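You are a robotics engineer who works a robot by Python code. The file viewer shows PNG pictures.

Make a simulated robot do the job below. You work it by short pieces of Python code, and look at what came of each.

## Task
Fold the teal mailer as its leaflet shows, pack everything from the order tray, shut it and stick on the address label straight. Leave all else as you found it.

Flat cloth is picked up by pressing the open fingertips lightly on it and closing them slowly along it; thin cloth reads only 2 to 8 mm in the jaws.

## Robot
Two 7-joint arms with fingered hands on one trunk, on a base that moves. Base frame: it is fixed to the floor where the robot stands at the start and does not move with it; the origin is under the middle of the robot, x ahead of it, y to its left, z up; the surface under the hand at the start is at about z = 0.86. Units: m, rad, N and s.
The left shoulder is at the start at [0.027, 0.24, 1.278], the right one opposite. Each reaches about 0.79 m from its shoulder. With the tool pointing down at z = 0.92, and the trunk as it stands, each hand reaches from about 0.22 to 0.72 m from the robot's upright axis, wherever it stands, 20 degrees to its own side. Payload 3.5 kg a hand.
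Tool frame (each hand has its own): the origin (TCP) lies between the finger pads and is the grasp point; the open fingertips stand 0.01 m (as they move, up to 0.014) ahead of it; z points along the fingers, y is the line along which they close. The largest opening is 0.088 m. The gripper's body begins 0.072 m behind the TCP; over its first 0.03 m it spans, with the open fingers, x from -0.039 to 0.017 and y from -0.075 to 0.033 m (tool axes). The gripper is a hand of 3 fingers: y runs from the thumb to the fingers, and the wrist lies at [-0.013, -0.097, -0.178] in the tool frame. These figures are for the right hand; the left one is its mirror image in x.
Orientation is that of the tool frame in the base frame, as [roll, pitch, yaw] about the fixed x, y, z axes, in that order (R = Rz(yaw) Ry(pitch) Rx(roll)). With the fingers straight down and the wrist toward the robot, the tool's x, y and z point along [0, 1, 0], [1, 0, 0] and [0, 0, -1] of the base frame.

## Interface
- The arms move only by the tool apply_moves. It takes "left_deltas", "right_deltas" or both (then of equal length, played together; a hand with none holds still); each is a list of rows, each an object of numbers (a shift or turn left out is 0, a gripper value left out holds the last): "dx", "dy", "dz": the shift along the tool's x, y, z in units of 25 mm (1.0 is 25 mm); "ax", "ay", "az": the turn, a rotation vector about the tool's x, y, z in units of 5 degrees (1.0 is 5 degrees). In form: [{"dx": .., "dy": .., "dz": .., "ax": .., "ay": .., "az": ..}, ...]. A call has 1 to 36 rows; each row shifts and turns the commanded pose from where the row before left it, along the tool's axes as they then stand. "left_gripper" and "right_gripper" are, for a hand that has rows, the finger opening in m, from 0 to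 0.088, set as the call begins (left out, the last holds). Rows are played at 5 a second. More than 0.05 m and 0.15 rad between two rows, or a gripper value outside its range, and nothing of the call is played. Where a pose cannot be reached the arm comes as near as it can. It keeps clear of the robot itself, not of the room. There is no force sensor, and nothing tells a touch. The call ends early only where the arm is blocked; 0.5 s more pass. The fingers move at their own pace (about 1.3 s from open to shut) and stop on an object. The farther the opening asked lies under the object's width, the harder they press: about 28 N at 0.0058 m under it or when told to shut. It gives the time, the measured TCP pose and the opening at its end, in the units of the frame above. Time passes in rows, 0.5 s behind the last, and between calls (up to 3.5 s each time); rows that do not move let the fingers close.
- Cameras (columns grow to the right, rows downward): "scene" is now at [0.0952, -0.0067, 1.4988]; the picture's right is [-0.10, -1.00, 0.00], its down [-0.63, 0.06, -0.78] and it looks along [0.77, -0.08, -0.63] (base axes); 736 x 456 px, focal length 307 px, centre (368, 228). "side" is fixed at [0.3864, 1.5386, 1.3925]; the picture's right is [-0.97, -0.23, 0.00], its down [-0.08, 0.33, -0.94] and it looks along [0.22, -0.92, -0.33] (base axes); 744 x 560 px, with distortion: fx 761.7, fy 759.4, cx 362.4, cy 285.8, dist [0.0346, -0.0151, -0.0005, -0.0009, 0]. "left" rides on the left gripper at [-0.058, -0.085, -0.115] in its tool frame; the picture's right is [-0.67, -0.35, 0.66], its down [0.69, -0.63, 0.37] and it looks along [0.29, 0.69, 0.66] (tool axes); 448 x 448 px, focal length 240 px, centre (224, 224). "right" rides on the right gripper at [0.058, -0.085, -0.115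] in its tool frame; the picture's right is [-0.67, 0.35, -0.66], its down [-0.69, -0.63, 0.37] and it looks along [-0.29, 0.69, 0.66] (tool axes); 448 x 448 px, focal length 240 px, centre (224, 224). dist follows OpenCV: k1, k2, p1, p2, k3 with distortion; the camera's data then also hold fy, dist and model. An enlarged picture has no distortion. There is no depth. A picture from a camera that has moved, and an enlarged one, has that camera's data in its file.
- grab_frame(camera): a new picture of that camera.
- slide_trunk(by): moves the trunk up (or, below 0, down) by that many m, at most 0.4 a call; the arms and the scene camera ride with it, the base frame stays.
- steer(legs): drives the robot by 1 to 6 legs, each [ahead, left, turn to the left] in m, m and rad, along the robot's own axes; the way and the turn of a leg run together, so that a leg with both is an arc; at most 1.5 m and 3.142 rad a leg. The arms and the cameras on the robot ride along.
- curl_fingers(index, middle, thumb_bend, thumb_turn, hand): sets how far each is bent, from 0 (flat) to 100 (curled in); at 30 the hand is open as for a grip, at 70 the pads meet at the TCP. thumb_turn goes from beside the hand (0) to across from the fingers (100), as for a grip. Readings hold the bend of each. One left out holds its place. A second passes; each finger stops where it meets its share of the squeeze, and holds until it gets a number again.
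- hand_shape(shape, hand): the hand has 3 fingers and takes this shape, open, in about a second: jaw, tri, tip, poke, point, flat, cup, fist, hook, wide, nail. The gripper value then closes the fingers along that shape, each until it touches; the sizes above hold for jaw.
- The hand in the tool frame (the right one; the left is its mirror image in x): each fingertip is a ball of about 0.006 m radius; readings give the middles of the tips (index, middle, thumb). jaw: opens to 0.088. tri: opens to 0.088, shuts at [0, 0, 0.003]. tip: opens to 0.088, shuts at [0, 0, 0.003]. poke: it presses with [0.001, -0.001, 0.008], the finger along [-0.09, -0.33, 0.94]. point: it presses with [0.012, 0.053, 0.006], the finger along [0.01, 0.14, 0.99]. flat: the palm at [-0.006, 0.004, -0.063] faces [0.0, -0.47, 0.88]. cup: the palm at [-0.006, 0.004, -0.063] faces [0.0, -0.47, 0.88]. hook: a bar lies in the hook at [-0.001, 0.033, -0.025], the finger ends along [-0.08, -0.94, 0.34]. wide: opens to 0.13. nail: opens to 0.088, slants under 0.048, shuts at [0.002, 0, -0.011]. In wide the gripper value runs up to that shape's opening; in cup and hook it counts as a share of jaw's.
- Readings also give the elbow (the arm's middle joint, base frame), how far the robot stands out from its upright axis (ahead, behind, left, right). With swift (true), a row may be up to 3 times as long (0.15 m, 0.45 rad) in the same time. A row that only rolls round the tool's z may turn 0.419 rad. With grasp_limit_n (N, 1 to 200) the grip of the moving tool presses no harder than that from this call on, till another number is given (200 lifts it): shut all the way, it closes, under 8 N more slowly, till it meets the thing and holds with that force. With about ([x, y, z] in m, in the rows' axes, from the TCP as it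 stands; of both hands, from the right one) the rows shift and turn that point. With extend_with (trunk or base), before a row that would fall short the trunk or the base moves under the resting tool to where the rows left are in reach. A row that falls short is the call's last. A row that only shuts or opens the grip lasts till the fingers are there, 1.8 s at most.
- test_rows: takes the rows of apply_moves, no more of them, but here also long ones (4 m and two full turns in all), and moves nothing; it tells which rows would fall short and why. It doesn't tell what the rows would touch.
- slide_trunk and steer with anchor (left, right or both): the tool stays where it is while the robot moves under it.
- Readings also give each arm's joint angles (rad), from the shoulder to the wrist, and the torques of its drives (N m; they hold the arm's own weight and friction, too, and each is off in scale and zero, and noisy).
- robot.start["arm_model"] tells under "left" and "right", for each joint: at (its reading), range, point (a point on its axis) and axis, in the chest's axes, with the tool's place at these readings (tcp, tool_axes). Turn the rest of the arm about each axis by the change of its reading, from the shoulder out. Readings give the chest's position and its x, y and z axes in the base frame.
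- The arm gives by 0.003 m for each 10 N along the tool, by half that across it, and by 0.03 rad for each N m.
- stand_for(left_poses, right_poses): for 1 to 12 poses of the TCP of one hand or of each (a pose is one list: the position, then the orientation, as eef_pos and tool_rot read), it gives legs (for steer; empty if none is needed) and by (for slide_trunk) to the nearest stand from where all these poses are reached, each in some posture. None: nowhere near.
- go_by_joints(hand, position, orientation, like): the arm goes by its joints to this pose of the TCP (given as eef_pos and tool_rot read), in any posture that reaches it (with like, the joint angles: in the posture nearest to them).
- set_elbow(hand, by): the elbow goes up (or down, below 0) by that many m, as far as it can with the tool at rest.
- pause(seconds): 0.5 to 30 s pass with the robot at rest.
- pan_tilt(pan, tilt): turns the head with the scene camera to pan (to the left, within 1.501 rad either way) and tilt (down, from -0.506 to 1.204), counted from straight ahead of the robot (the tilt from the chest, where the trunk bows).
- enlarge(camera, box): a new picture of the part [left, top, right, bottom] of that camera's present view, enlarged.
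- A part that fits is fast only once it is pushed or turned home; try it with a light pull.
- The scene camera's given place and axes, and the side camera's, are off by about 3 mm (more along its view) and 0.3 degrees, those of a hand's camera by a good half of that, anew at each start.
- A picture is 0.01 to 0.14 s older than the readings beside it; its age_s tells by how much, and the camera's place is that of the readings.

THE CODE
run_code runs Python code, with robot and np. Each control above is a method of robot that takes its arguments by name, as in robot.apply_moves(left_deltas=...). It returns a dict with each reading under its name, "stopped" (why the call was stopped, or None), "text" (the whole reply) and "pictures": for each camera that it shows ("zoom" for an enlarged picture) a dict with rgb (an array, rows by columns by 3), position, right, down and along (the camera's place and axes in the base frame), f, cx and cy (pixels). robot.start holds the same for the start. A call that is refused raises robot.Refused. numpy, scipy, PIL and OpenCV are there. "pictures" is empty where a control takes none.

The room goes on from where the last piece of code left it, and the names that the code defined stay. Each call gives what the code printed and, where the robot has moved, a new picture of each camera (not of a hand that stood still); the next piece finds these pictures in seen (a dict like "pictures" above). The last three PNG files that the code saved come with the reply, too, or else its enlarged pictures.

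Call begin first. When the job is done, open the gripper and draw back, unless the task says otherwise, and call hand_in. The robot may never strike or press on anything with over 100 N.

Request:
begin()

```text
The code runs in /workdir/runs/start0.
time: 0.0
left_eef_pos: [0.4337, 0.285, 1.0718]
left_tool_rot: [-3.139, 0.003, 1.571]
left_width: 0.088
left_shape: jaw
left_bend: [30.0, 30.0, 30.0, 97.0]
left_fingertips: [[-0.0044, 0.0486, 0.002], [0.0086, 0.0495, 0.0023], [0.0001, -0.0498, 0.001]]
left_joint angles: [0.389, 0.415, 0.113, 2.215, 1.354, -2.461, 1.206]
left_joint torques: [8.26, 4.41, 2.21, 2.58, -0.05, 0.1, 0.14]
left_elbow: [0.1608, 0.3537, 1.0313]
right_eef_pos: [0.4932, -0.0421, 1.1569]
right_tool_rot: [-3.139, 0.002, 1.57]
right_width: 0.0878
right_shape: jaw
right_bend: [30.0, 30.0, 30.0, 97.0]
right_fingertips: [[0.0052, 0.0491, 0.0019], [-0.0093, 0.0493, 0.0032], [0.0001, -0.05, 0.0011]]
right_joint angles: [0.909, -0.173, -0.134, 1.824, 1.042, -2.833, 1.587]
right_joint torques: [10.7, -1.67, -0.37, 2.9, -0.23, 0.09, 0.02]
right_elbow: [0.259, -0.1466, 1.0985]
trunk travel left (down, up): [-0.352, 0.103]
robot x, y, heading: [0.0001, -0.0015, -0.001]
stands out: [0.556, 0.23, 0.421, 0.313]
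chest position: [-0.0192, 0.0012, 1.2767]
chest axes: [[0.9995, 0.0, -0.0319], [0.0, 1.0, -0.001], [0.0319, 0.001, 0.9995]]
head pan, tilt: [-0.096, 0.651]
at 0 s; pictures: scene, right, left, side
```

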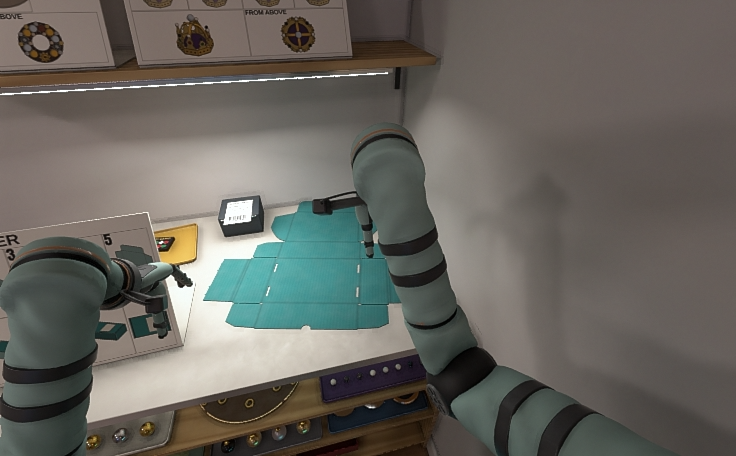

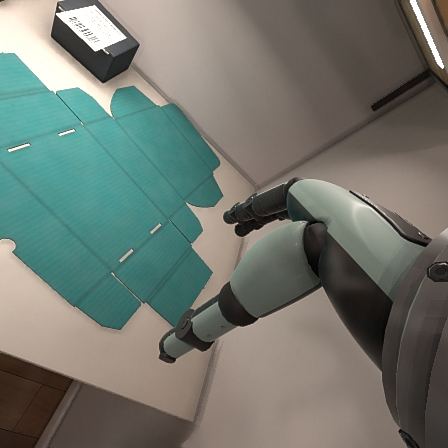

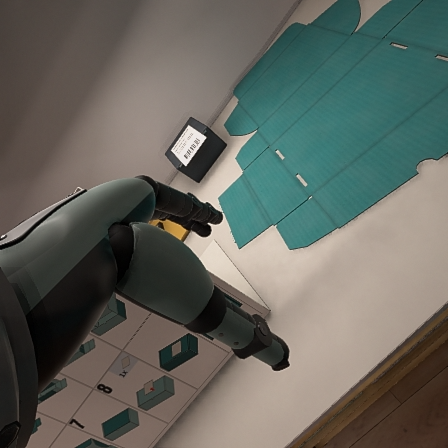

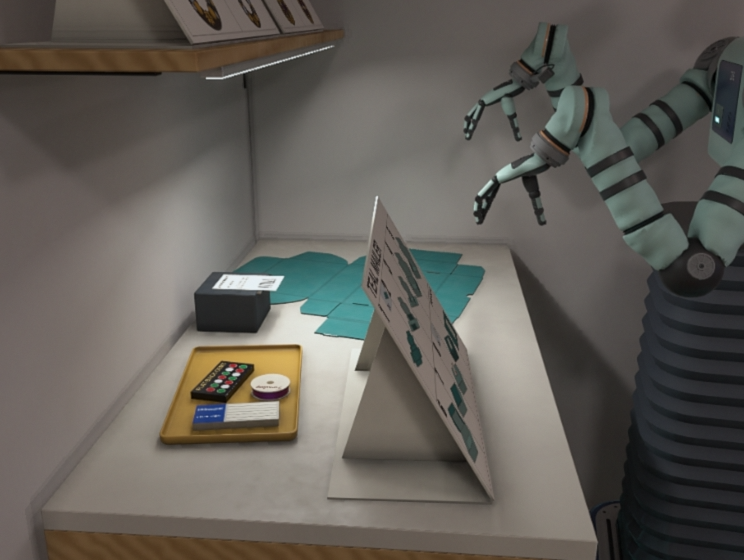

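```python
import json
s=robot.start
print(s.keys())
print(s['arm_model'])
for k,v in s['pictures'].items():
    print(k,{a:b for a,b in v.items() if a!='rgb'})
r=robot.enlarge(camera='scene',box=[190,180,420,340])
r=robot.enlarge(camera='side',box=[140,240,340,460])
r=robot.enlarge(camera='left',box=[20,280,230,448])
print(r['text'])
```

```text
dict_keys(['stopped', 'text', 'time', 'left_eef_pos', 'left_tool_rot', 'left_width', 'left_shape', 'left_bend', 'left_fingertips', 'left_joint angles', 'left_joint torques', 'left_elbow', 'right_eef_pos', 'right_tool_rot', 'right_width', 'right_shape', 'right_bend', 'right_fingertips', 'right_joint angles', 'right_joint torques', 'right_elbow', 'trunk travel left (down, up)', 'robot x, y, heading', 'stands out', 'chest position', 'chest axes', 'head pan, tilt', 'pictures', 'arm_model'])
{'left': {'at': [0.38973, 0.41574, 0.1138, 2.21465, 1.35472, -2.46074, 1.20672], 'range': [[-1.15192, 2.96706], [-0.40143, 2.56563], [-2.56563, 2.56563], [0.03491, 2.51327], [-2.86234, 2.86234], [-2.86234, 2.86234], [-3.00197, 3.00197]], 'point': [[0.0372, 0.1717, 0.0013], [0.0448, 0.2386, 0.0028], [0.079, 0.2732, -0.0733], [0.1853, 0.3537, -0.2391], [0.2559, 0.3408, -0.1754], [0.3536, 0.2949, -0.0137], [0.3881, 0.295, -0.0566]], 'axis': [[0.0007, -0.955, -0.2965], [0.9242, -0.1126, 0.3649], [-0.3792, -0.3827, 0.8425], [0.1494, -0.9238, -0.3524], [-0.5027, 0.236, -0.8316], [-0.9438, -0.3085, -0.1184], [-0.6274, -0.0009, 0.7787]], 'slides': [False, False, False, False, False, False, False], 'tcp': [0.4562, 0.2824, -0.1884], 'tool_axes': [[-0.0002, 1.0, 0.001], [0.9995, 0.0002, 0.0324], [0.0324, 0.001, -0.9995]]}, 'right': {'at': [0.90932, -0.17226, -0.13491, 1.82457, 1.04266, -2.83232, 1.58616], 'range': [[-1.15192, 2.96706], [-0.40143, 2.56563],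 [-2.56563, 2.56563], [0.03491, 2.51327], [-2.86234, 2.86234], [-2.86234, 2.86234], [-3.00197, 3.00197]], 'point': [[0.0372, -0.1743, 0.001], [0.0529, -0.2395, 0.0083], [0.1165, -0.2147, -0.0509], [0.2811, -0.1468, -0.1674], [0.3382, -0.1113, -0.0989], [0.4089, -0.0577, 0.074], [0.4434, -0.0577, 0.0312]], 'axis': [[-0.0006, -0.9556, 0.2945], [-0.6126, -0.2324, -0.7554], [0.7042, 0.2736, -0.6552], [0.4381, -0.8936, 0.0977], [0.364, 0.2758, 0.8896], [0.988, 0.0129, 0.1539], [0.6275, 0.0004, -0.7786]], 'slides': [False, False, False, False, False, False, False], 'tcp': [0.5116, -0.0449, -0.1005], 'tool_axes': [[0.0004, 1.0, 0.0008], [0.9995, -0.0004, 0.0326], [0.0326, 0.0008, -0.9995]]}}
scene {'position': array([ 0.0952, -0.0067,  1.4988]), 'right': array([-0.095 , -0.9955,  0.0041]), 'down': array([-0.6287,  0.0568, -0.7755]), 'along': array([ 0.7718, -0.0762, -0.6313]), 'f': 307.3, 'cx': 368.0, 'cy': 228.0, 'age_s': 0.029}
right {'position': array([0.4075, 0.0162, 1.273 ]), 'right': array([ 0.3498, -0.6689,  0.6559]), 'down': array([-0.6306, -0.6859, -0.3632]), 'along': array([ 0.6928, -0.2866, -0.6617]), 'f': 239.7, 'cx': 224.0, 'cy': 224.0, 'age_s': 0.054}
left {'position': array([0.348 , 0.2261, 1.1869]), 'right': array([-0.3498, -0.6699, -0.655 ]), 'down': array([-0.6298,  0.6857, -0.3649]), 'along': array([ 0.6935,  0.2849, -0.6617]), 'f': 239.7, 'cx': 224.0, 'cy': 224.0, 'age_s': 0.034}
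side {'position': array([0.3864, 1.5386, 1.3925]), 'right': array([-0.9725, -0.2327,  0.    ]), 'down': array([-0.0778,  0.3251, -0.9425]), 'along': array([ 0.2193, -0.9166, -0.3343]), 'f': 761.7, 'cx': 362.4, 'cy': 285.8, 'fy': 759.4, 'dist': array([ 0.0346, -0.0151, -0.0005, -0.0009,  0.    ]), 'model': 'radial', 'age_s': 0.034}
2.13 times; it has an f, cx and cy of its own
at 0 s; pictures: 002_zoom.png, 003_zoom.png, 004_zoom.png
```

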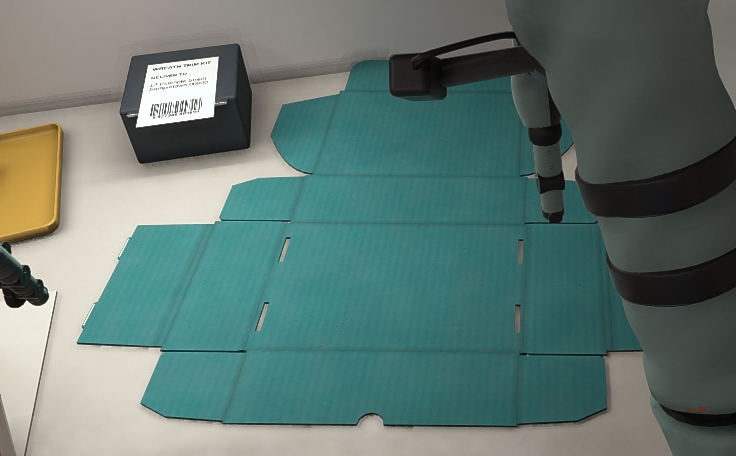

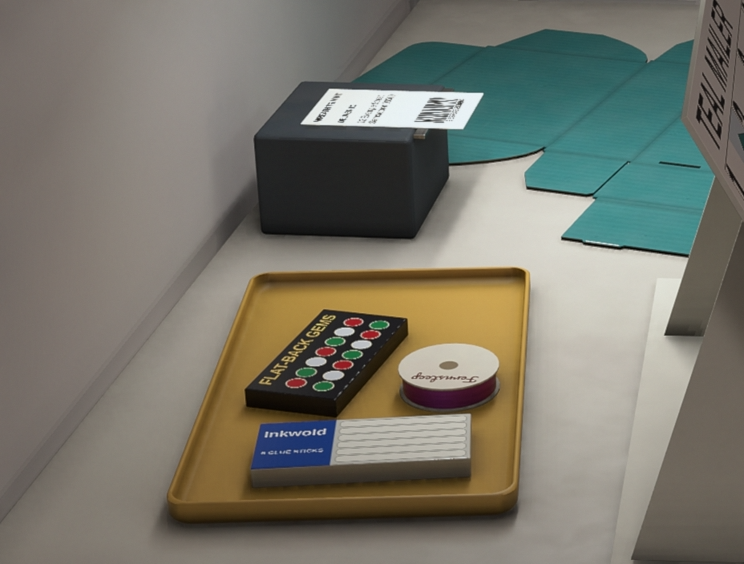

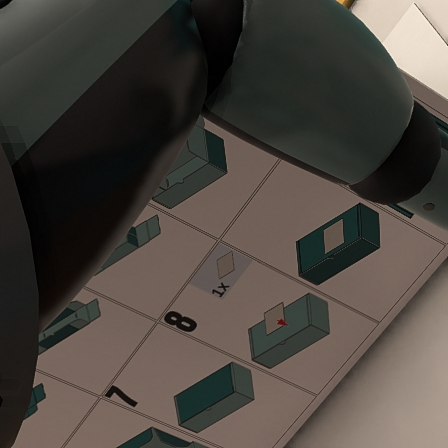

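```python
from scipy.spatial.transform import Rotation as Rot
import cv2, math
from PIL import Image
np.set_printoptions(precision=4,suppress=True,linewidth=160)
S={'last':robot.start}
def upd(r):
    if 'left_eef_pos' in r: S['last']=r
    if r.get('stopped'): print('STOPPED:',r['stopped'])
    return r
def rpy2R(a): return Rot.from_euler('xyz',a).as_matrix()
def R2rpy(R): return Rot.from_matrix(R).as_euler('xyz')
def meas(h):
    r=S['last']; return np.array(r[h+'_eef_pos']),rpy2R(r[h+'_tool_rot'])
CMD={}
def cur(h):
    return CMD.get(h) or meas(h)
def mkrows(p0,R0,poses):
    rows=[];p,R=p0,R0
    for (p1,R1) in poses:
        d=R.T@(np.array(p1)-p)/0.025
        a=Rot.from_matrix(R.T@R1).as_rotvec()/np.radians(5)
        rows.append(dict(dx=float(d[0]),dy=float(d[1]),dz=float(d[2]),ax=float(a[0]),ay=float(a[1]),az=float(a[2])))
        p,R=np.array(p1),R1
    return rows
def nsteps(p0,R0,p1,R1,v=0.03,w=0.12):
    return max(1,int(np.ceil(max(np.linalg.norm(np.array(p1)-p0)/v,np.linalg.norm(Rot.from_matrix(R0.T@R1).as_rotvec())/w)-1e-9)))
def interp(p0,R0,p1,R1,n):
    rv=Rot.from_matrix(R0.T@R1).as_rotvec()
    return [(p0+(np.array(p1)-p0)*k/n, R0@Rot.from_rotvec(rv*k/n).as_matrix()) for k in range(1,n+1)]
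RD=np.array([[0,1,0],[1,0,0],[0,0,-1.]]).T
def Rz(d): return Rot.from_euler('z',d,degrees=True).as_matrix()
def Ry(d): return Rot.from_euler('y',d,degrees=True).as_matrix()
def Rx(d): return Rot.from_euler('x',d,degrees=True).as_matrix()
p,R=meas('left')
poses=interp(p,R,[0.42,0.14,1.17],RD,7)
r=upd(robot.apply_moves(left_deltas=mkrows(p,R,poses)))
print(r['text'])
r=upd(robot.pan_tilt(pan=0.8,tilt=0.7))
print(r['text'])
```

```text
time: 2.5
left_eef_pos: [0.4189, 0.1364, 1.1713]
left_tool_rot: [-3.139, 0.003, 1.571]
left_width: 0.088
left_shape: jaw
left_bend: [30.0, 30.0, 30.0, 97.0]
left_fingertips: [[-0.0044, 0.0486, 0.002], [0.0086, 0.0495, 0.0023], [0.0001, -0.0498, 0.001]]
left_joint angles: [1.105, 0.866, -0.656, 2.262, 1.881, -2.435, 2.206]
left_joint torques: [10.97, 4.67, 5.11, 0.11, -0.26, -0.12, 0.1]
left_elbow: [0.2816, 0.4073, 1.2256]
right_eef_pos: [0.493, -0.0425, 1.1568]
right_tool_rot: [-3.139, 0.002, 1.57]
right_width: 0.0878
right_shape: jaw
right_bend: [30.0, 30.0, 30.0, 97.0]
right_fingertips: [[0.0052, 0.0491, 0.0019], [-0.0093, 0.0493, 0.0032], [0.0001, -0.05, 0.0011]]
right_joint angles: [0.911, -0.182, -0.127, 1.826, 1.042, -2.845, 1.587]
right_joint torques: [10.45, -1.92, -0.45, 2.99, -0.22, 0.07, 0.03]
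right_elbow: [0.2578, -0.1447, 1.101]
left joints allow a turn about the tool's z of: [2.269, -1.571]
trunk travel left (down, up): [-0.352, 0.103]
robot x, y, heading: [0.0001, -0.0015, -0.001]
stands out: [0.556, 0.23, 0.48, 0.314]
chest position: [-0.0177, 0.0009, 1.2758]
chest axes: [[0.9995, -0.0001, -0.0328], [0.0, 1.0, -0.0007], [0.0328, 0.0007, 0.9995]]
head pan, tilt: [-0.096, 0.651]
time: 4.1
left_eef_pos: [0.419, 0.1378, 1.1721]
left_tool_rot: [3.137, -0.003, 1.572]
left_width: 0.088
left_shape: jaw
left_bend: [30.0, 30.0, 30.0, 97.0]
left_fingertips: [[-0.0044, 0.0486, 0.002], [0.0086, 0.0495, 0.0023], [0.0001, -0.0498, 0.001]]
left_joint angles: [1.107, 0.867, -0.66, 2.265, 1.878, -2.436, 2.208]
left_joint torques: [10.69, 4.1, 5.28, -0.1, -0.29, -0.12, 0.1]
left_elbow: [0.2816, 0.4073, 1.2256]
right_eef_pos: [0.4929, -0.0422, 1.1568]
right_tool_rot: [-3.139, 0.002, 1.57]
right_width: 0.0878
right_shape: jaw
right_bend: [30.0, 30.0, 30.0, 97.0]
right_fingertips: [[0.0052, 0.0491, 0.0019], [-0.0093, 0.0493, 0.0032], [0.0001, -0.05, 0.0011]]
right_joint angles: [0.911, -0.182, -0.127, 1.826, 1.042, -2.845, 1.587]
right_joint torques: [10.63, -1.44, -0.44, 2.88, -0.23, 0.04, 0.05]
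right_elbow: [0.2578, -0.1447, 1.101]
trunk travel left (down, up): [-0.352, 0.103]
robot x, y, heading: [0.0001, -0.0015, -0.001]
stands out: [0.556, 0.23, 0.48, 0.314]
chest position: [-0.0178, 0.0012, 1.2758]
chest axes: [[0.9995, 0.0, -0.0328], [0.0, 1.0, -0.0009], [0.0328, 0.0009, 0.9995]]
head pan, tilt: [0.799, 0.7]
at 4 s; pictures: scene, left, side
```

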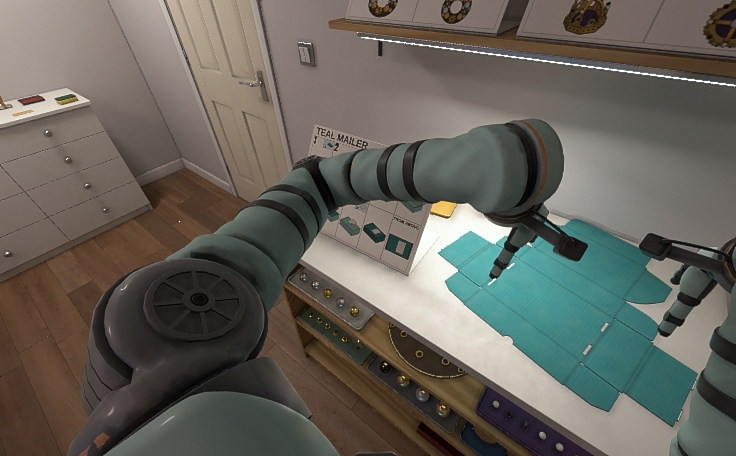

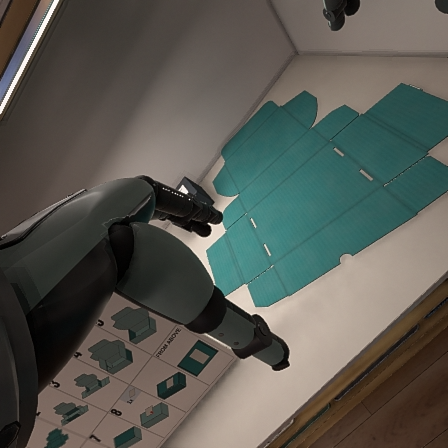

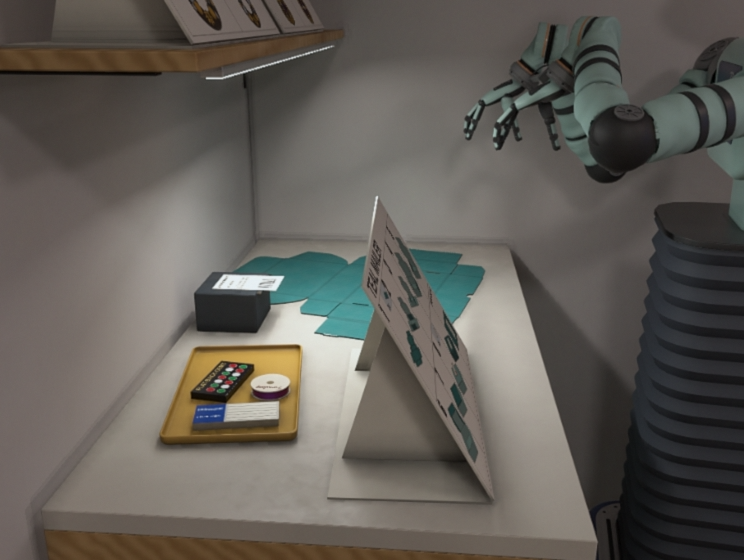

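```python
def mv(h,p1,R1=None,g=None,v=0.03,w=0.12,**kw):
    p,R=cur(h)
    if R1 is None: R1=R
    n=nsteps(p,R,p1,R1,v,w)
    poses=interp(p,R,p1,R1,n)
    a={h+'_deltas':mkrows(p,R,poses)}
    if g is not None: a[h+'_gripper']=g
    r=upd(robot.apply_moves(**a,**kw))
    pm,Rm=meas(h)
    print(h,'at',pm,'err',pm-np.array(p1),'rot err deg',np.degrees(Rot.from_matrix(Rm@R1.T).as_rotvec()).round(1),'w',r[h+'_width'])
    return r
r=mv('left',[0.42,0.14,1.0],RD)
r=upd(robot.set_elbow(hand='left',by=-0.2))
print(r['text'])
```

```text
left at [0.4167 0.14   0.9989] err [-0.0033  0.     -0.0011] rot err deg [-0.2  0.3  0.1] w 0.088
time: 7.0
left_eef_pos: [0.4178, 0.1406, 0.999]
left_tool_rot: [-3.134, 0.004, 1.572]
left_width: 0.088
left_shape: jaw
left_bend: [30.0, 30.0, 30.0, 97.0]
left_fingertips: [[-0.0044, 0.0486, 0.002], [0.0086, 0.0495, 0.0023], [0.0001, -0.0498, 0.001]]
left_joint angles: [0.278, 0.058, -0.265, 2.178, 0.702, -2.231, 1.114]
left_joint torques: [7.9, -0.37, 0.95, 3.26, -0.1, 0.2, 0.14]
left_elbow: [0.122, 0.2438, 0.9895]
left hand out of reach, approached as far as the arm can: row 1
right_eef_pos: [0.4908, -0.0437, 1.1584]
right_tool_rot: [-3.139, 0.002, 1.57]
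right_width: 0.0879
right_shape: jaw
right_bend: [30.0, 30.0, 30.0, 97.0]
right_fingertips: [[0.0052, 0.0491, 0.0019], [-0.0093, 0.0493, 0.0032], [0.0001, -0.05, 0.0011]]
right_joint angles: [0.909, -0.175, -0.134, 1.824, 1.042, -2.834, 1.587]
right_joint torques: [10.32, -1.22, -0.58, 2.86, -0.2, 0.16, 0.03]
right_elbow: [0.2574, -0.1476, 1.102]
trunk travel left (down, up): [-0.352, 0.103]
robot x, y, heading: [0.0001, -0.0015, -0.001]
stands out: [0.556, 0.23, 0.306, 0.315]
chest position: [-0.0186, 0.0009, 1.2779]
chest axes: [[0.9995, 0.0, -0.0314], [0.0, 1.0, 0.0002], [0.0314, -0.0002, 0.9995]]
head pan, tilt: [0.799, 0.7]
at 7 s; pictures: scene, left, side
```

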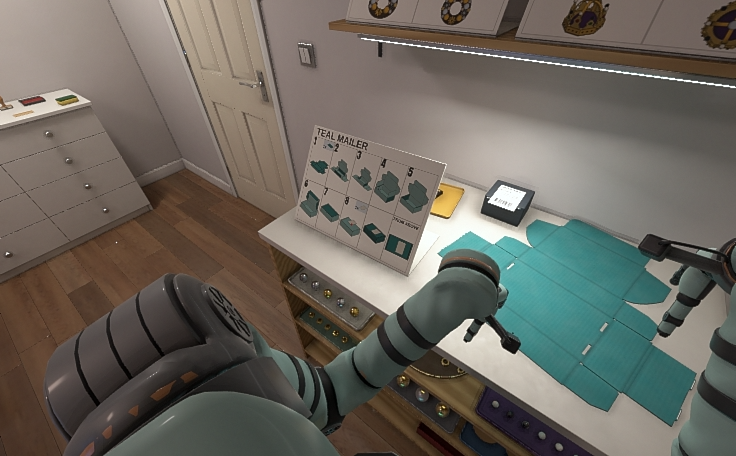

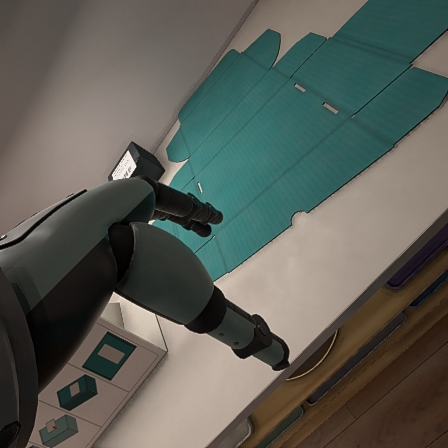

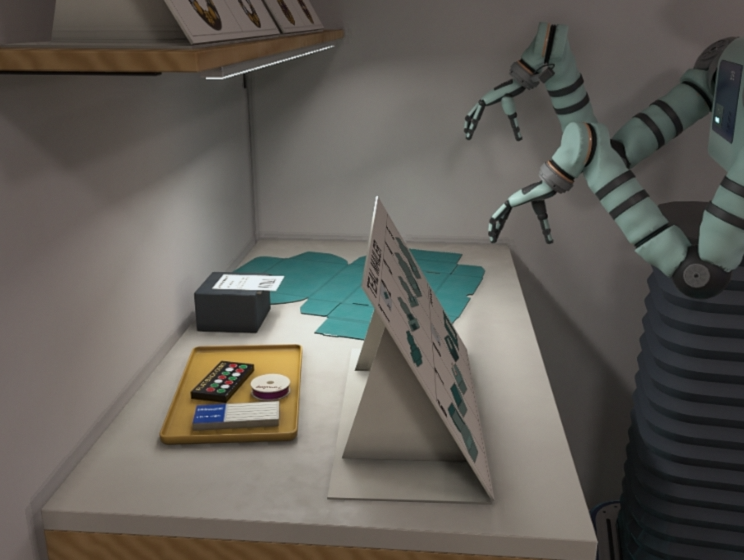

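```python
r=robot.enlarge(camera='scene',box=[285,120,455,280])
r=robot.enlarge(camera='scene',box=[295,130,385,206])
r=robot.enlarge(camera='scene',box=[350,145,450,221])
```

```text
at 7 s; pictures: 011_zoom.png, 012_zoom.png, 013_zoom.png
```

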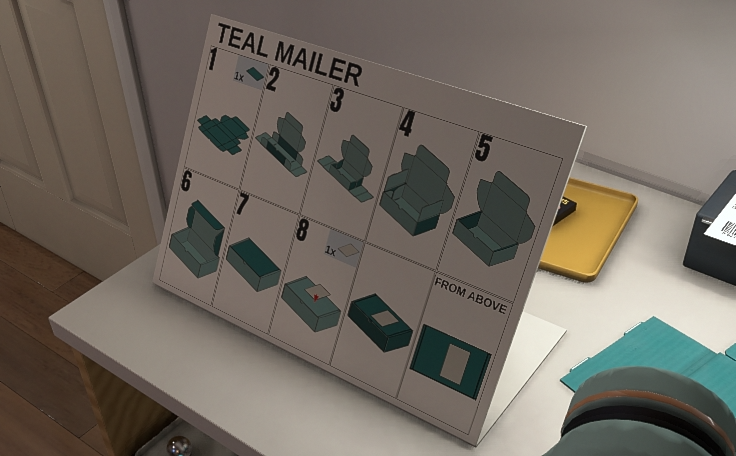

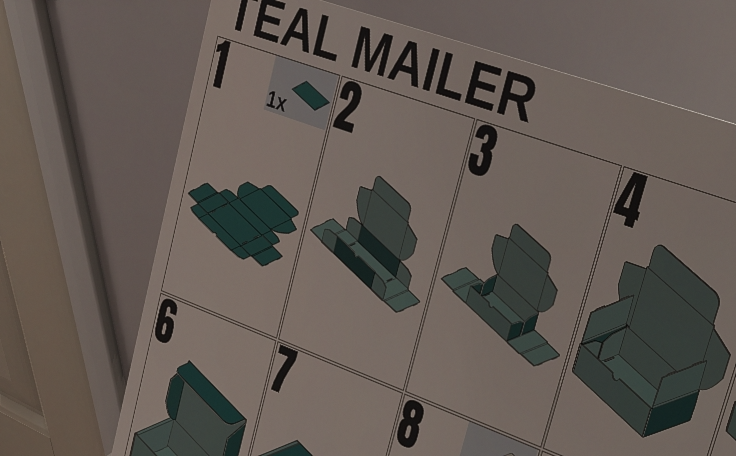

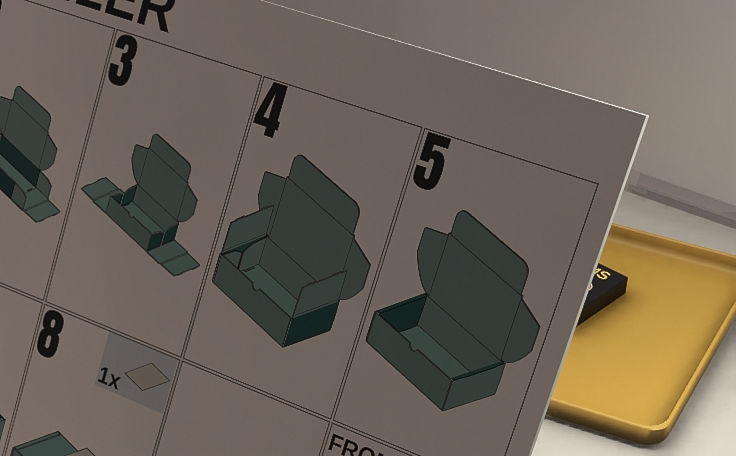

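```python
r=robot.enlarge(camera='scene',box=[290,175,380,251])
r=robot.enlarge(camera='scene',box=[340,195,440,271])
```

```text
at 7 s; pictures: 014_zoom.png, 015_zoom.png
```

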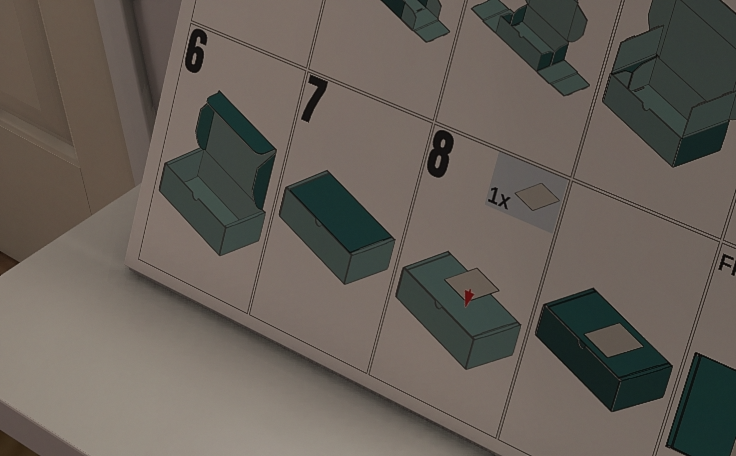

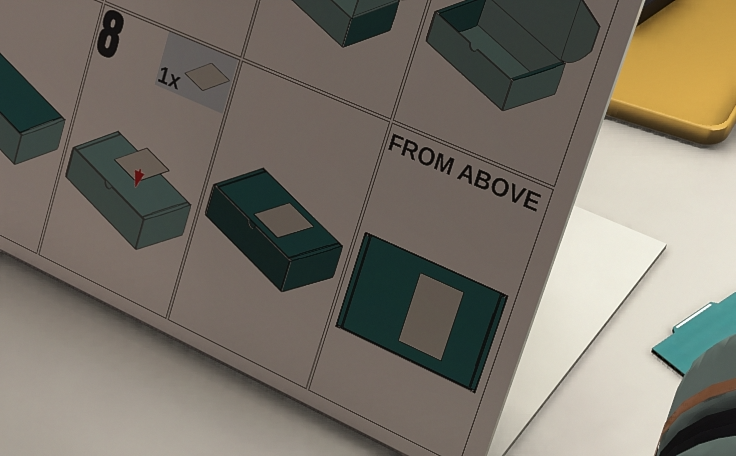

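```python
def proj(c,P):
    P=np.atleast_2d(P)-c['position']
    x=P@c['right'];y=P@c['down'];z=P@c['along']
    xn,yn=x/z,y/z
    fy=c.get('fy',c['f'])
    if 'dist' in c and c['dist'] is not None:
        k1,k2,p1,p2,k3=c['dist'];r2=xn*xn+yn*yn
        k=1+k1*r2+k2*r2*r2+k3*r2**3
        xn,yn=xn*k+2*p1*xn*yn+p2*(r2+2*xn*xn),yn*k+p1*(r2+2*yn*yn)+2*p2*xn*yn
    return np.stack([c['f']*xn+c['cx'],fy*yn+c['cy']],-1)
def ray(c,uv):
    fy=c.get('fy',c['f'])
    xn,yn=(uv[0]-c['cx'])/c['f'],(uv[1]-c['cy'])/fy
    if 'dist' in c and c['dist'] is not None:
        xn,yn=cv2.undistortPoints(np.array([[[xn,yn]]],float),np.eye(3),np.array(c['dist'],float))[0,0]
    d=c['along']+xn*c['right']+yn*c['down']
    return d/np.linalg.norm(d)
def onz(c,uv,z):
    d=ray(c,uv);return c['position']+d*(z-c['position'][2])/d[2]
def onplane(c,uv,p0,n):
    d=ray(c,uv);return c['position']+d*np.dot(np.array(p0)-c['position'],n)/np.dot(d,n)
def tri(obs):
    A=np.zeros((3,3));b=np.zeros(3)
    for c,uv in obs:
        d=ray(c,uv);M=np.eye(3)-np.outer(d,d);A+=M;b+=M@c['position']
    P=np.linalg.solve(A,b)
    return P,[round(float(np.linalg.norm((np.eye(3)-np.outer(ray(c,uv),ray(c,uv)))@(P-c['position']))),4) for c,uv in obs]
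def zoom(cam,box):
    return robot.enlarge(camera=cam,box=[int(b) for b in box])['pictures']['zoom']
def save(im,name):
    Image.fromarray(np.ascontiguousarray(im).astype(np.uint8)).save(name)
# rectify leaflet from tiles
base=robot.grab_frame(camera='scene')['pictures']['scene']
cs=np.array([[314.3,125.5],[448,163.5],[409,276.5],[294,219.5]],np.float32)
W,H=1400,960
Hm=cv2.getPerspectiveTransform(np.array([[0,0],[W,0],[W,H],[0,H]],np.float32),cs)
uu,vv=np.meshgrid(np.arange(W),np.arange(H))
q=np.stack([uu,vv,np.ones_like(uu)],-1)@Hm.T; q=q[...,:2]/q[...,2:]
out=np.zeros((H,W,3),np.uint8)
for x0 in (285,350):
  for y0 in (115,165,215):
    z=zoom('scene',[x0,y0,x0+116,y0+72])
    mx=((q[...,0]-base['cx'])/base['f']*z['f']+z['cx']).astype(np.float32);my=((q[...,1]-base['cy'])/base['f']*z['f']+z['cy']).astype(np.float32)
    ok=(mx>2)&(mx<z['rgb'].shape[1]-3)&(my>2)&(my<z['rgb'].shape[0]-3)
    t=cv2.remap(z['rgb'],mx,my,cv2.INTER_CUBIC);out[ok]=t[ok]
out=np.clip(out.astype(float)*1.9,0,255)
save(out,'leaf.png')
print(z['right'],base['right'],z['cx'],z['cy'],z['f'])
```

```text
[ 0.7163 -0.6975 -0.0226] [ 0.7163 -0.6975 -0.0226] 114.7 82.3 1946.5
at 7 s; pictures: leaf.png
```

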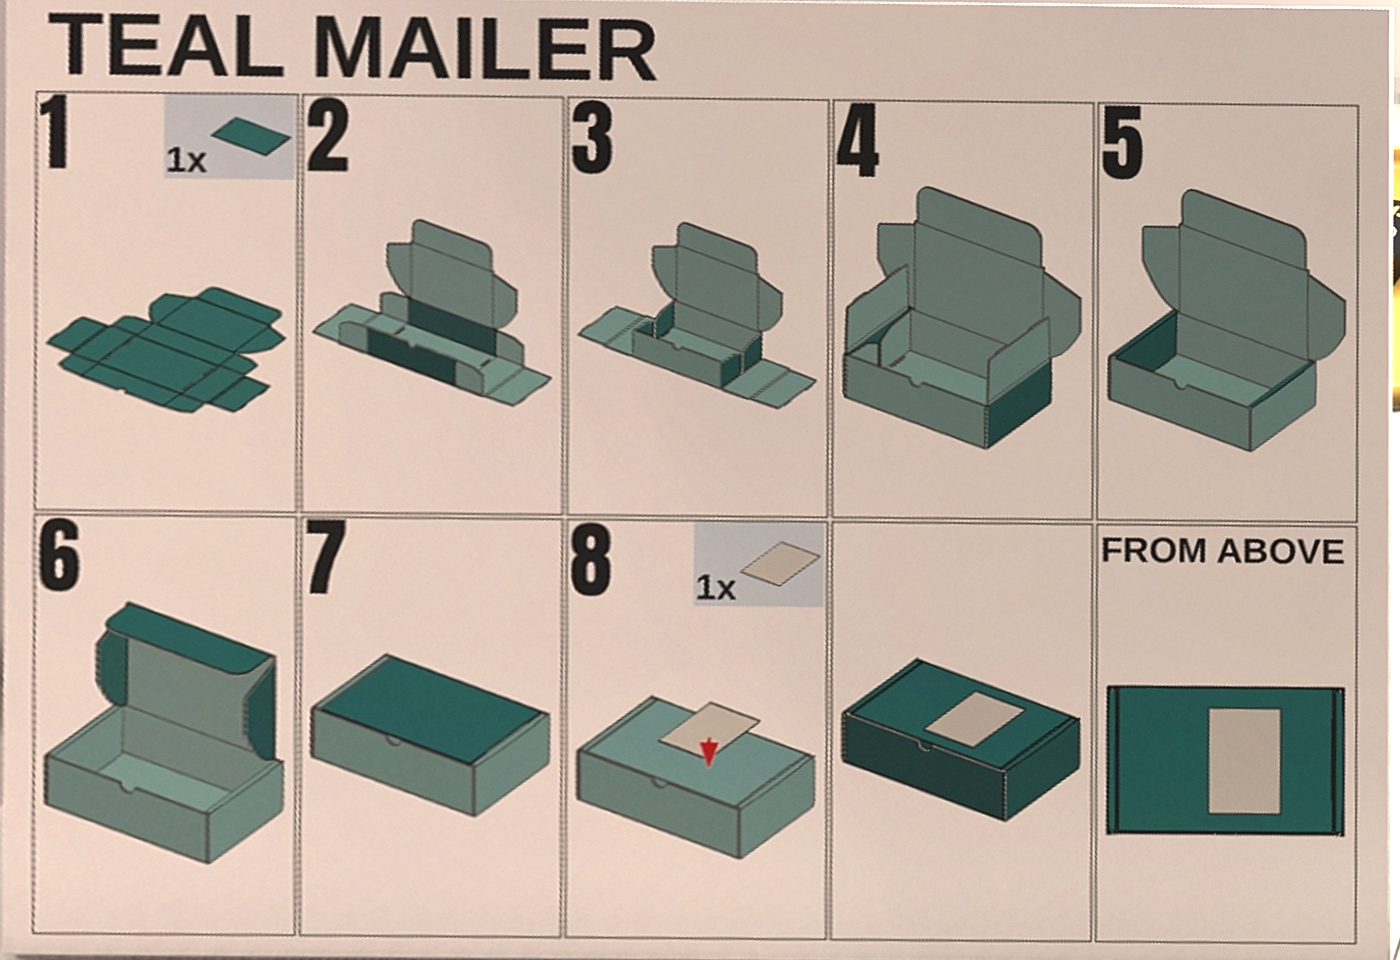

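```python
r=mv('left',[0.33,0.22,1.02],RD)
r=mv('right',[0.33,-0.22,1.02],RD)
r=upd(robot.pan_tilt(pan=-0.05,tilt=0.85))
print(r['text'])
```

```text
left at [0.3417 0.2115 1.017 ] err [ 0.0117 -0.0085 -0.003 ] rot err deg [-0.1 -0.1 -0.2] w 0.088
right at [ 0.4604 -0.0772  1.1344] err [0.1304 0.1428 0.1144] rot err deg [-0.1  0.1 -0. ] w 0.0879
time: 11.6
left_eef_pos: [0.3422, 0.2126, 1.017]
left_tool_rot: [3.14, 0.0, 1.567]
left_width: 0.088
left_shape: jaw
left_bend: [30.0, 30.0, 30.0, 97.0]
left_fingertips: [[-0.0044, 0.0486, 0.002], [0.0086, 0.0495, 0.0023], [0.0001, -0.0498, 0.001]]
left_joint angles: [0.058, -0.145, -0.002, 2.512, 0.775, -2.402, 0.798]
left_joint torques: [4.46, -0.84, -0.56, 2.87, 0.06, 0.26, 0.07]
left_elbow: [0.0576, 0.1951, 0.9806]
right_eef_pos: [0.4606, -0.0772, 1.1343]
right_tool_rot: [-3.139, 0.002, 1.57]
right_width: 0.0879
right_shape: jaw
right_bend: [30.0, 30.0, 30.0, 97.0]
right_fingertips: [[0.0052, 0.0491, 0.0019], [-0.0093, 0.0493, 0.0032], [0.0001, -0.05, 0.0011]]
right_joint angles: [0.749, -0.246, -0.091, 2.011, 0.965, -2.883, 1.457]
right_joint torques: [9.56, -2.94, -1.06, 2.73, -0.18, 0.12, 0.02]
right_elbow: [0.2226, -0.1359, 1.0682]
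trunk travel left (down, up): [-0.352, 0.103]
robot x, y, heading: [0.0001, -0.0015, -0.001]
stands out: [0.525, 0.23, 0.302, 0.315]
chest position: [-0.0198, 0.001, 1.2767]
chest axes: [[0.9995, 0.0, -0.0312], [0.0, 1.0, -0.0005], [0.0312, 0.0004, 0.9995]]
head pan, tilt: [-0.051, 0.85]
at 12 s; pictures: scene, right, left, side
```

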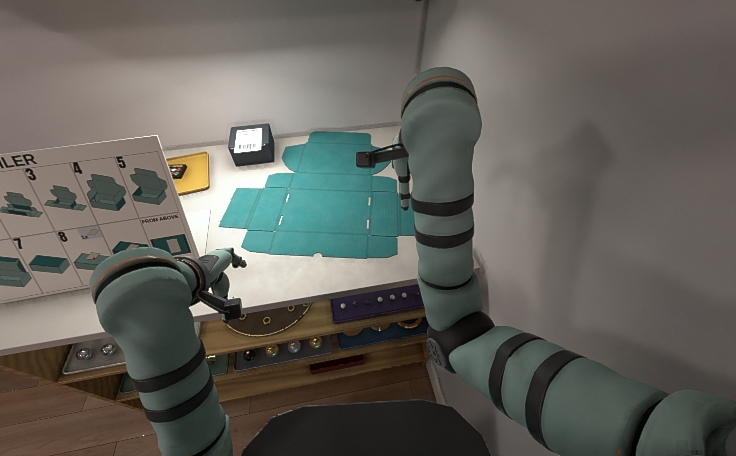

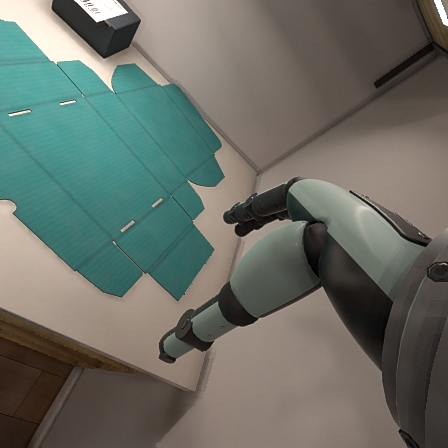

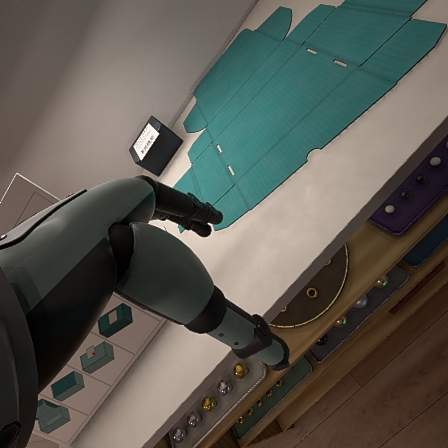

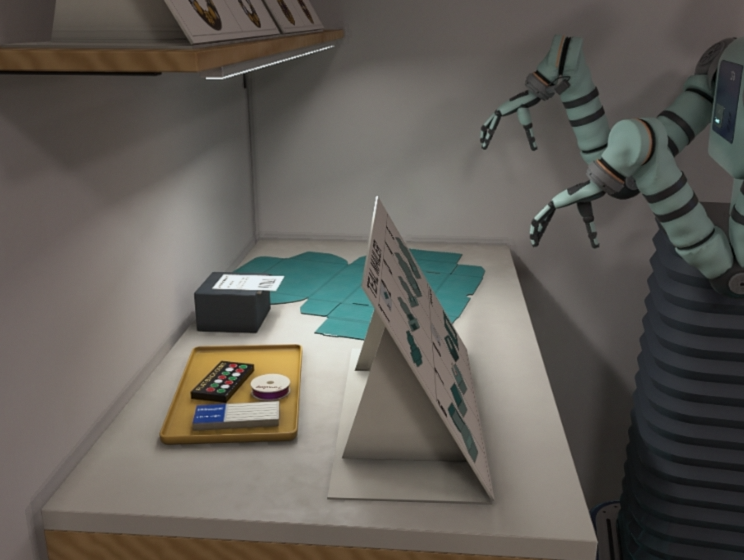

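```python
def ortho(c,z,x0,x1,y0,y1,res=0.0005):
    xs=np.arange(x1,x0,-res);ys=np.arange(y1,y0,-res)
    X,Y=np.meshgrid(xs,ys,indexing='ij')
    uv=proj(c,np.stack([X.ravel(),Y.ravel(),np.full(X.size,z)],-1)).reshape(X.shape+(2,)).astype(np.float32)
    return cv2.remap(c['rgb'],uv[...,0],uv[...,1],cv2.INTER_CUBIC)
def grid(im,x0,x1,y0,y1,res=0.0005,st=0.05):
    im=im.copy()
    for x in np.arange(np.ceil(x0/st)*st,x1,st):
        v=int(round((x1-x)/res));cv2.line(im,(0,v),(14,v),(255,0,0),1);cv2.putText(im,'%.2f'%x,(16,v+4),0,0.4,(255,0,0),1)
    for y in np.arange(np.ceil(y0/st)*st,y1,st):
        u=int(round((y1-y)/res));cv2.line(im,(u,0),(u,14),(255,0,0),1);cv2.putText(im,'%.2f'%y,(u-16,26),0,0.4,(255,0,0),1)
    return im
zs=zoom('scene',[210,110,430,270]); zr=zoom('right',[0,10,300,310]); zl=zoom('left',[168,0,448,280])
B=(0.38,1.0,-0.42,0.36)
for n,c in (('a',zs),('b',zr),('c',zl)):
    save(grid(ortho(c,0.862,*B,res=0.0007),*B,res=0.0007),n+'.png')
```

```text
at 12 s; pictures: a.png, b.png, c.png
```

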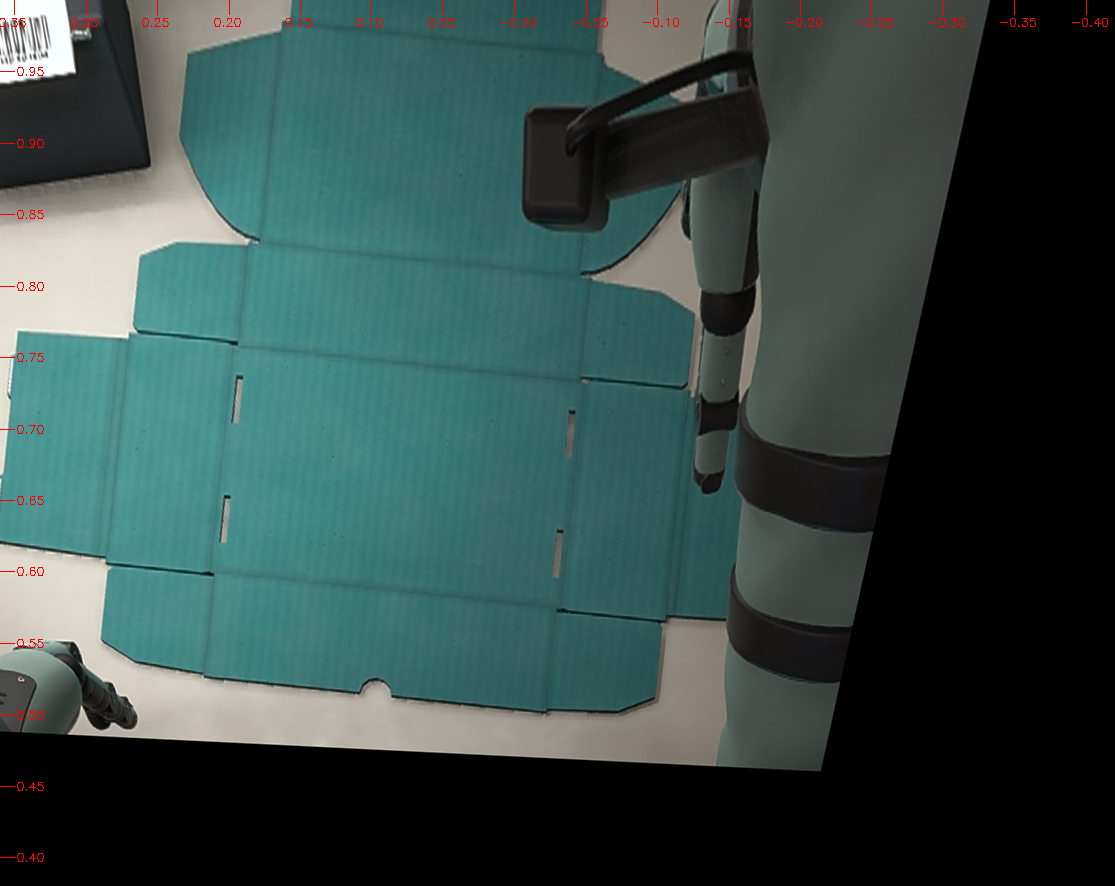

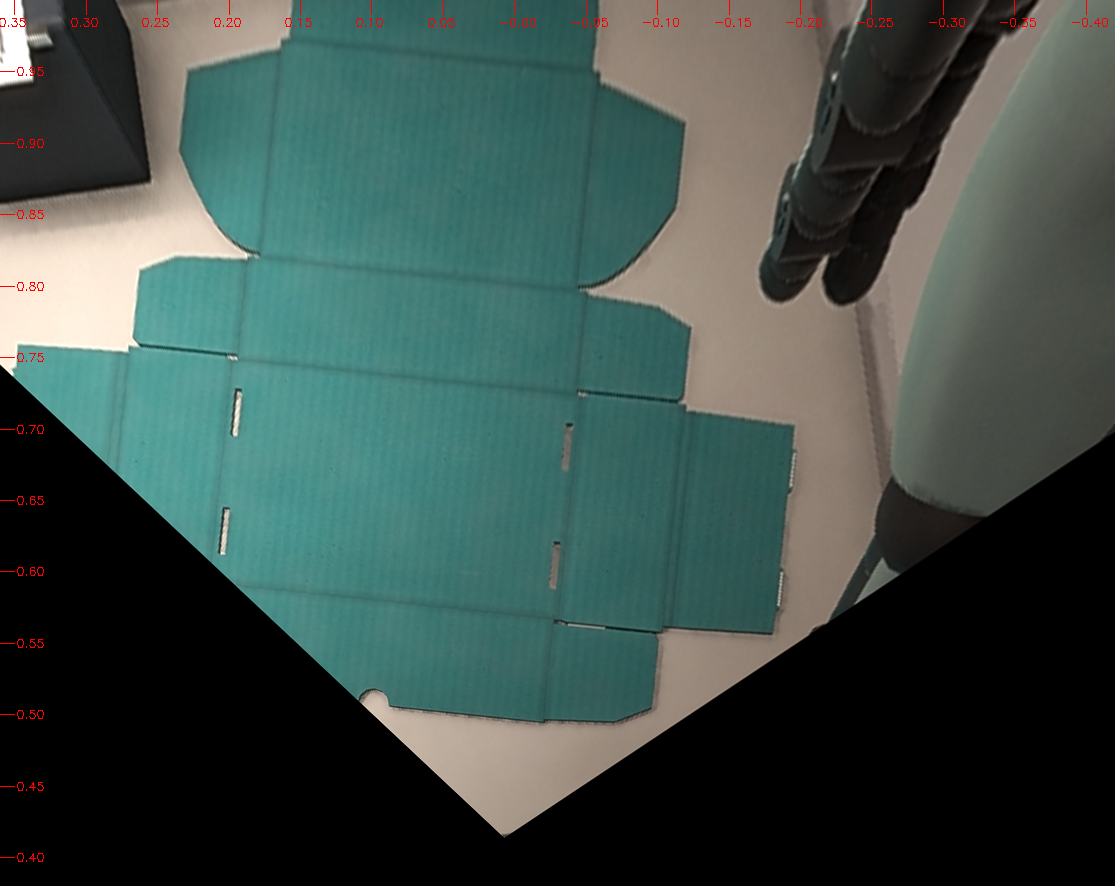

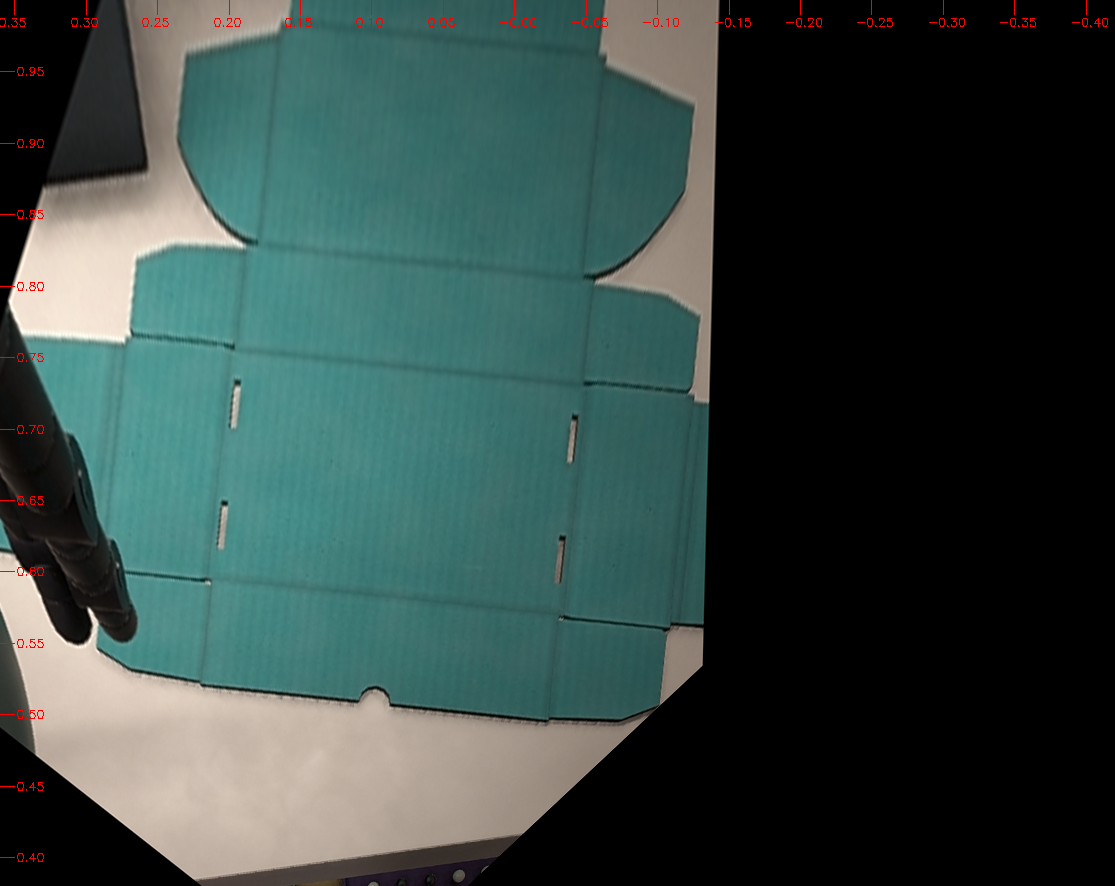

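```python
import time
def opt(u,v,B=B,res=0.0007,z=0.862): return np.array([B[1]-v*res,B[3]-u*res,z])
feats={'slotLB':[(237,400),(236,413),(235,405)],'slotLF':[(224,520),(224,531),(222,526)],'slotRB':[(569,434),(567,447),(572,440)],'slotRF':[(557,554),(554,565),(560,560)],'notch':[(376,679),(374,688),(374,687)],'wingL':[(188,53),(188,71),(186,54)]}
for k,v in feats.items():
    obs=[(c,proj(c,opt(*uv))[0]) for c,uv in zip((zs,zr,zl),v)]
    print(k,tri(obs),tri(obs[1:]))
sc=robot.grab_frame(camera='scene')['pictures']['scene']
B2=(0.2,1.2,-0.45,0.95)
save(grid(ortho(sc,0.862,*B2,res=0.0012),*B2,res=0.0012,st=0.1),'a.png')
sd=robot.grab_frame(camera='side')['pictures']['side']
save(grid(ortho(sd,0.862,*B2,res=0.0012),*B2,res=0.0012,st=0.1),'b.png')
z=zoom('side',[290,240,414,345]);save(z['rgb'],'c.png')
```

```text
slotLB (array([0.7121, 0.1939, 0.8651]), [0.0036, 0.0029, 0.0013]) (array([0.7089, 0.1941, 0.8654]), [0.0011, 0.0011])
slotLF (array([0.6299, 0.203 , 0.8641]), [0.0033, 0.0025, 0.0015]) (array([0.6281, 0.2034, 0.8637]), [0.0011, 0.0011])
slotRB (array([ 0.6862, -0.0374,  0.867 ]), [0.0036, 0.0025, 0.0012]) (array([ 0.6829, -0.0365,  0.8675]), [0.0002, 0.0002])
slotRF (array([ 0.603 , -0.0287,  0.8679]), [0.0033, 0.0019, 0.0016]) (array([ 0.6008, -0.0279,  0.8678]), [0.0003, 0.0003])
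notch (array([0.5196, 0.0974, 0.8638]), [0.0034, 0.0017, 0.0018]) (array([0.5184, 0.0982, 0.8625]), [0.0002, 0.0002])
wingL (array([0.9527, 0.2278, 0.865 ]), [0.0038, 0.0039, 0.0011]) (array([0.9445, 0.2268, 0.8673]), [0.0017, 0.0017])
at 12 s; pictures: a.png, b.png, c.png
```

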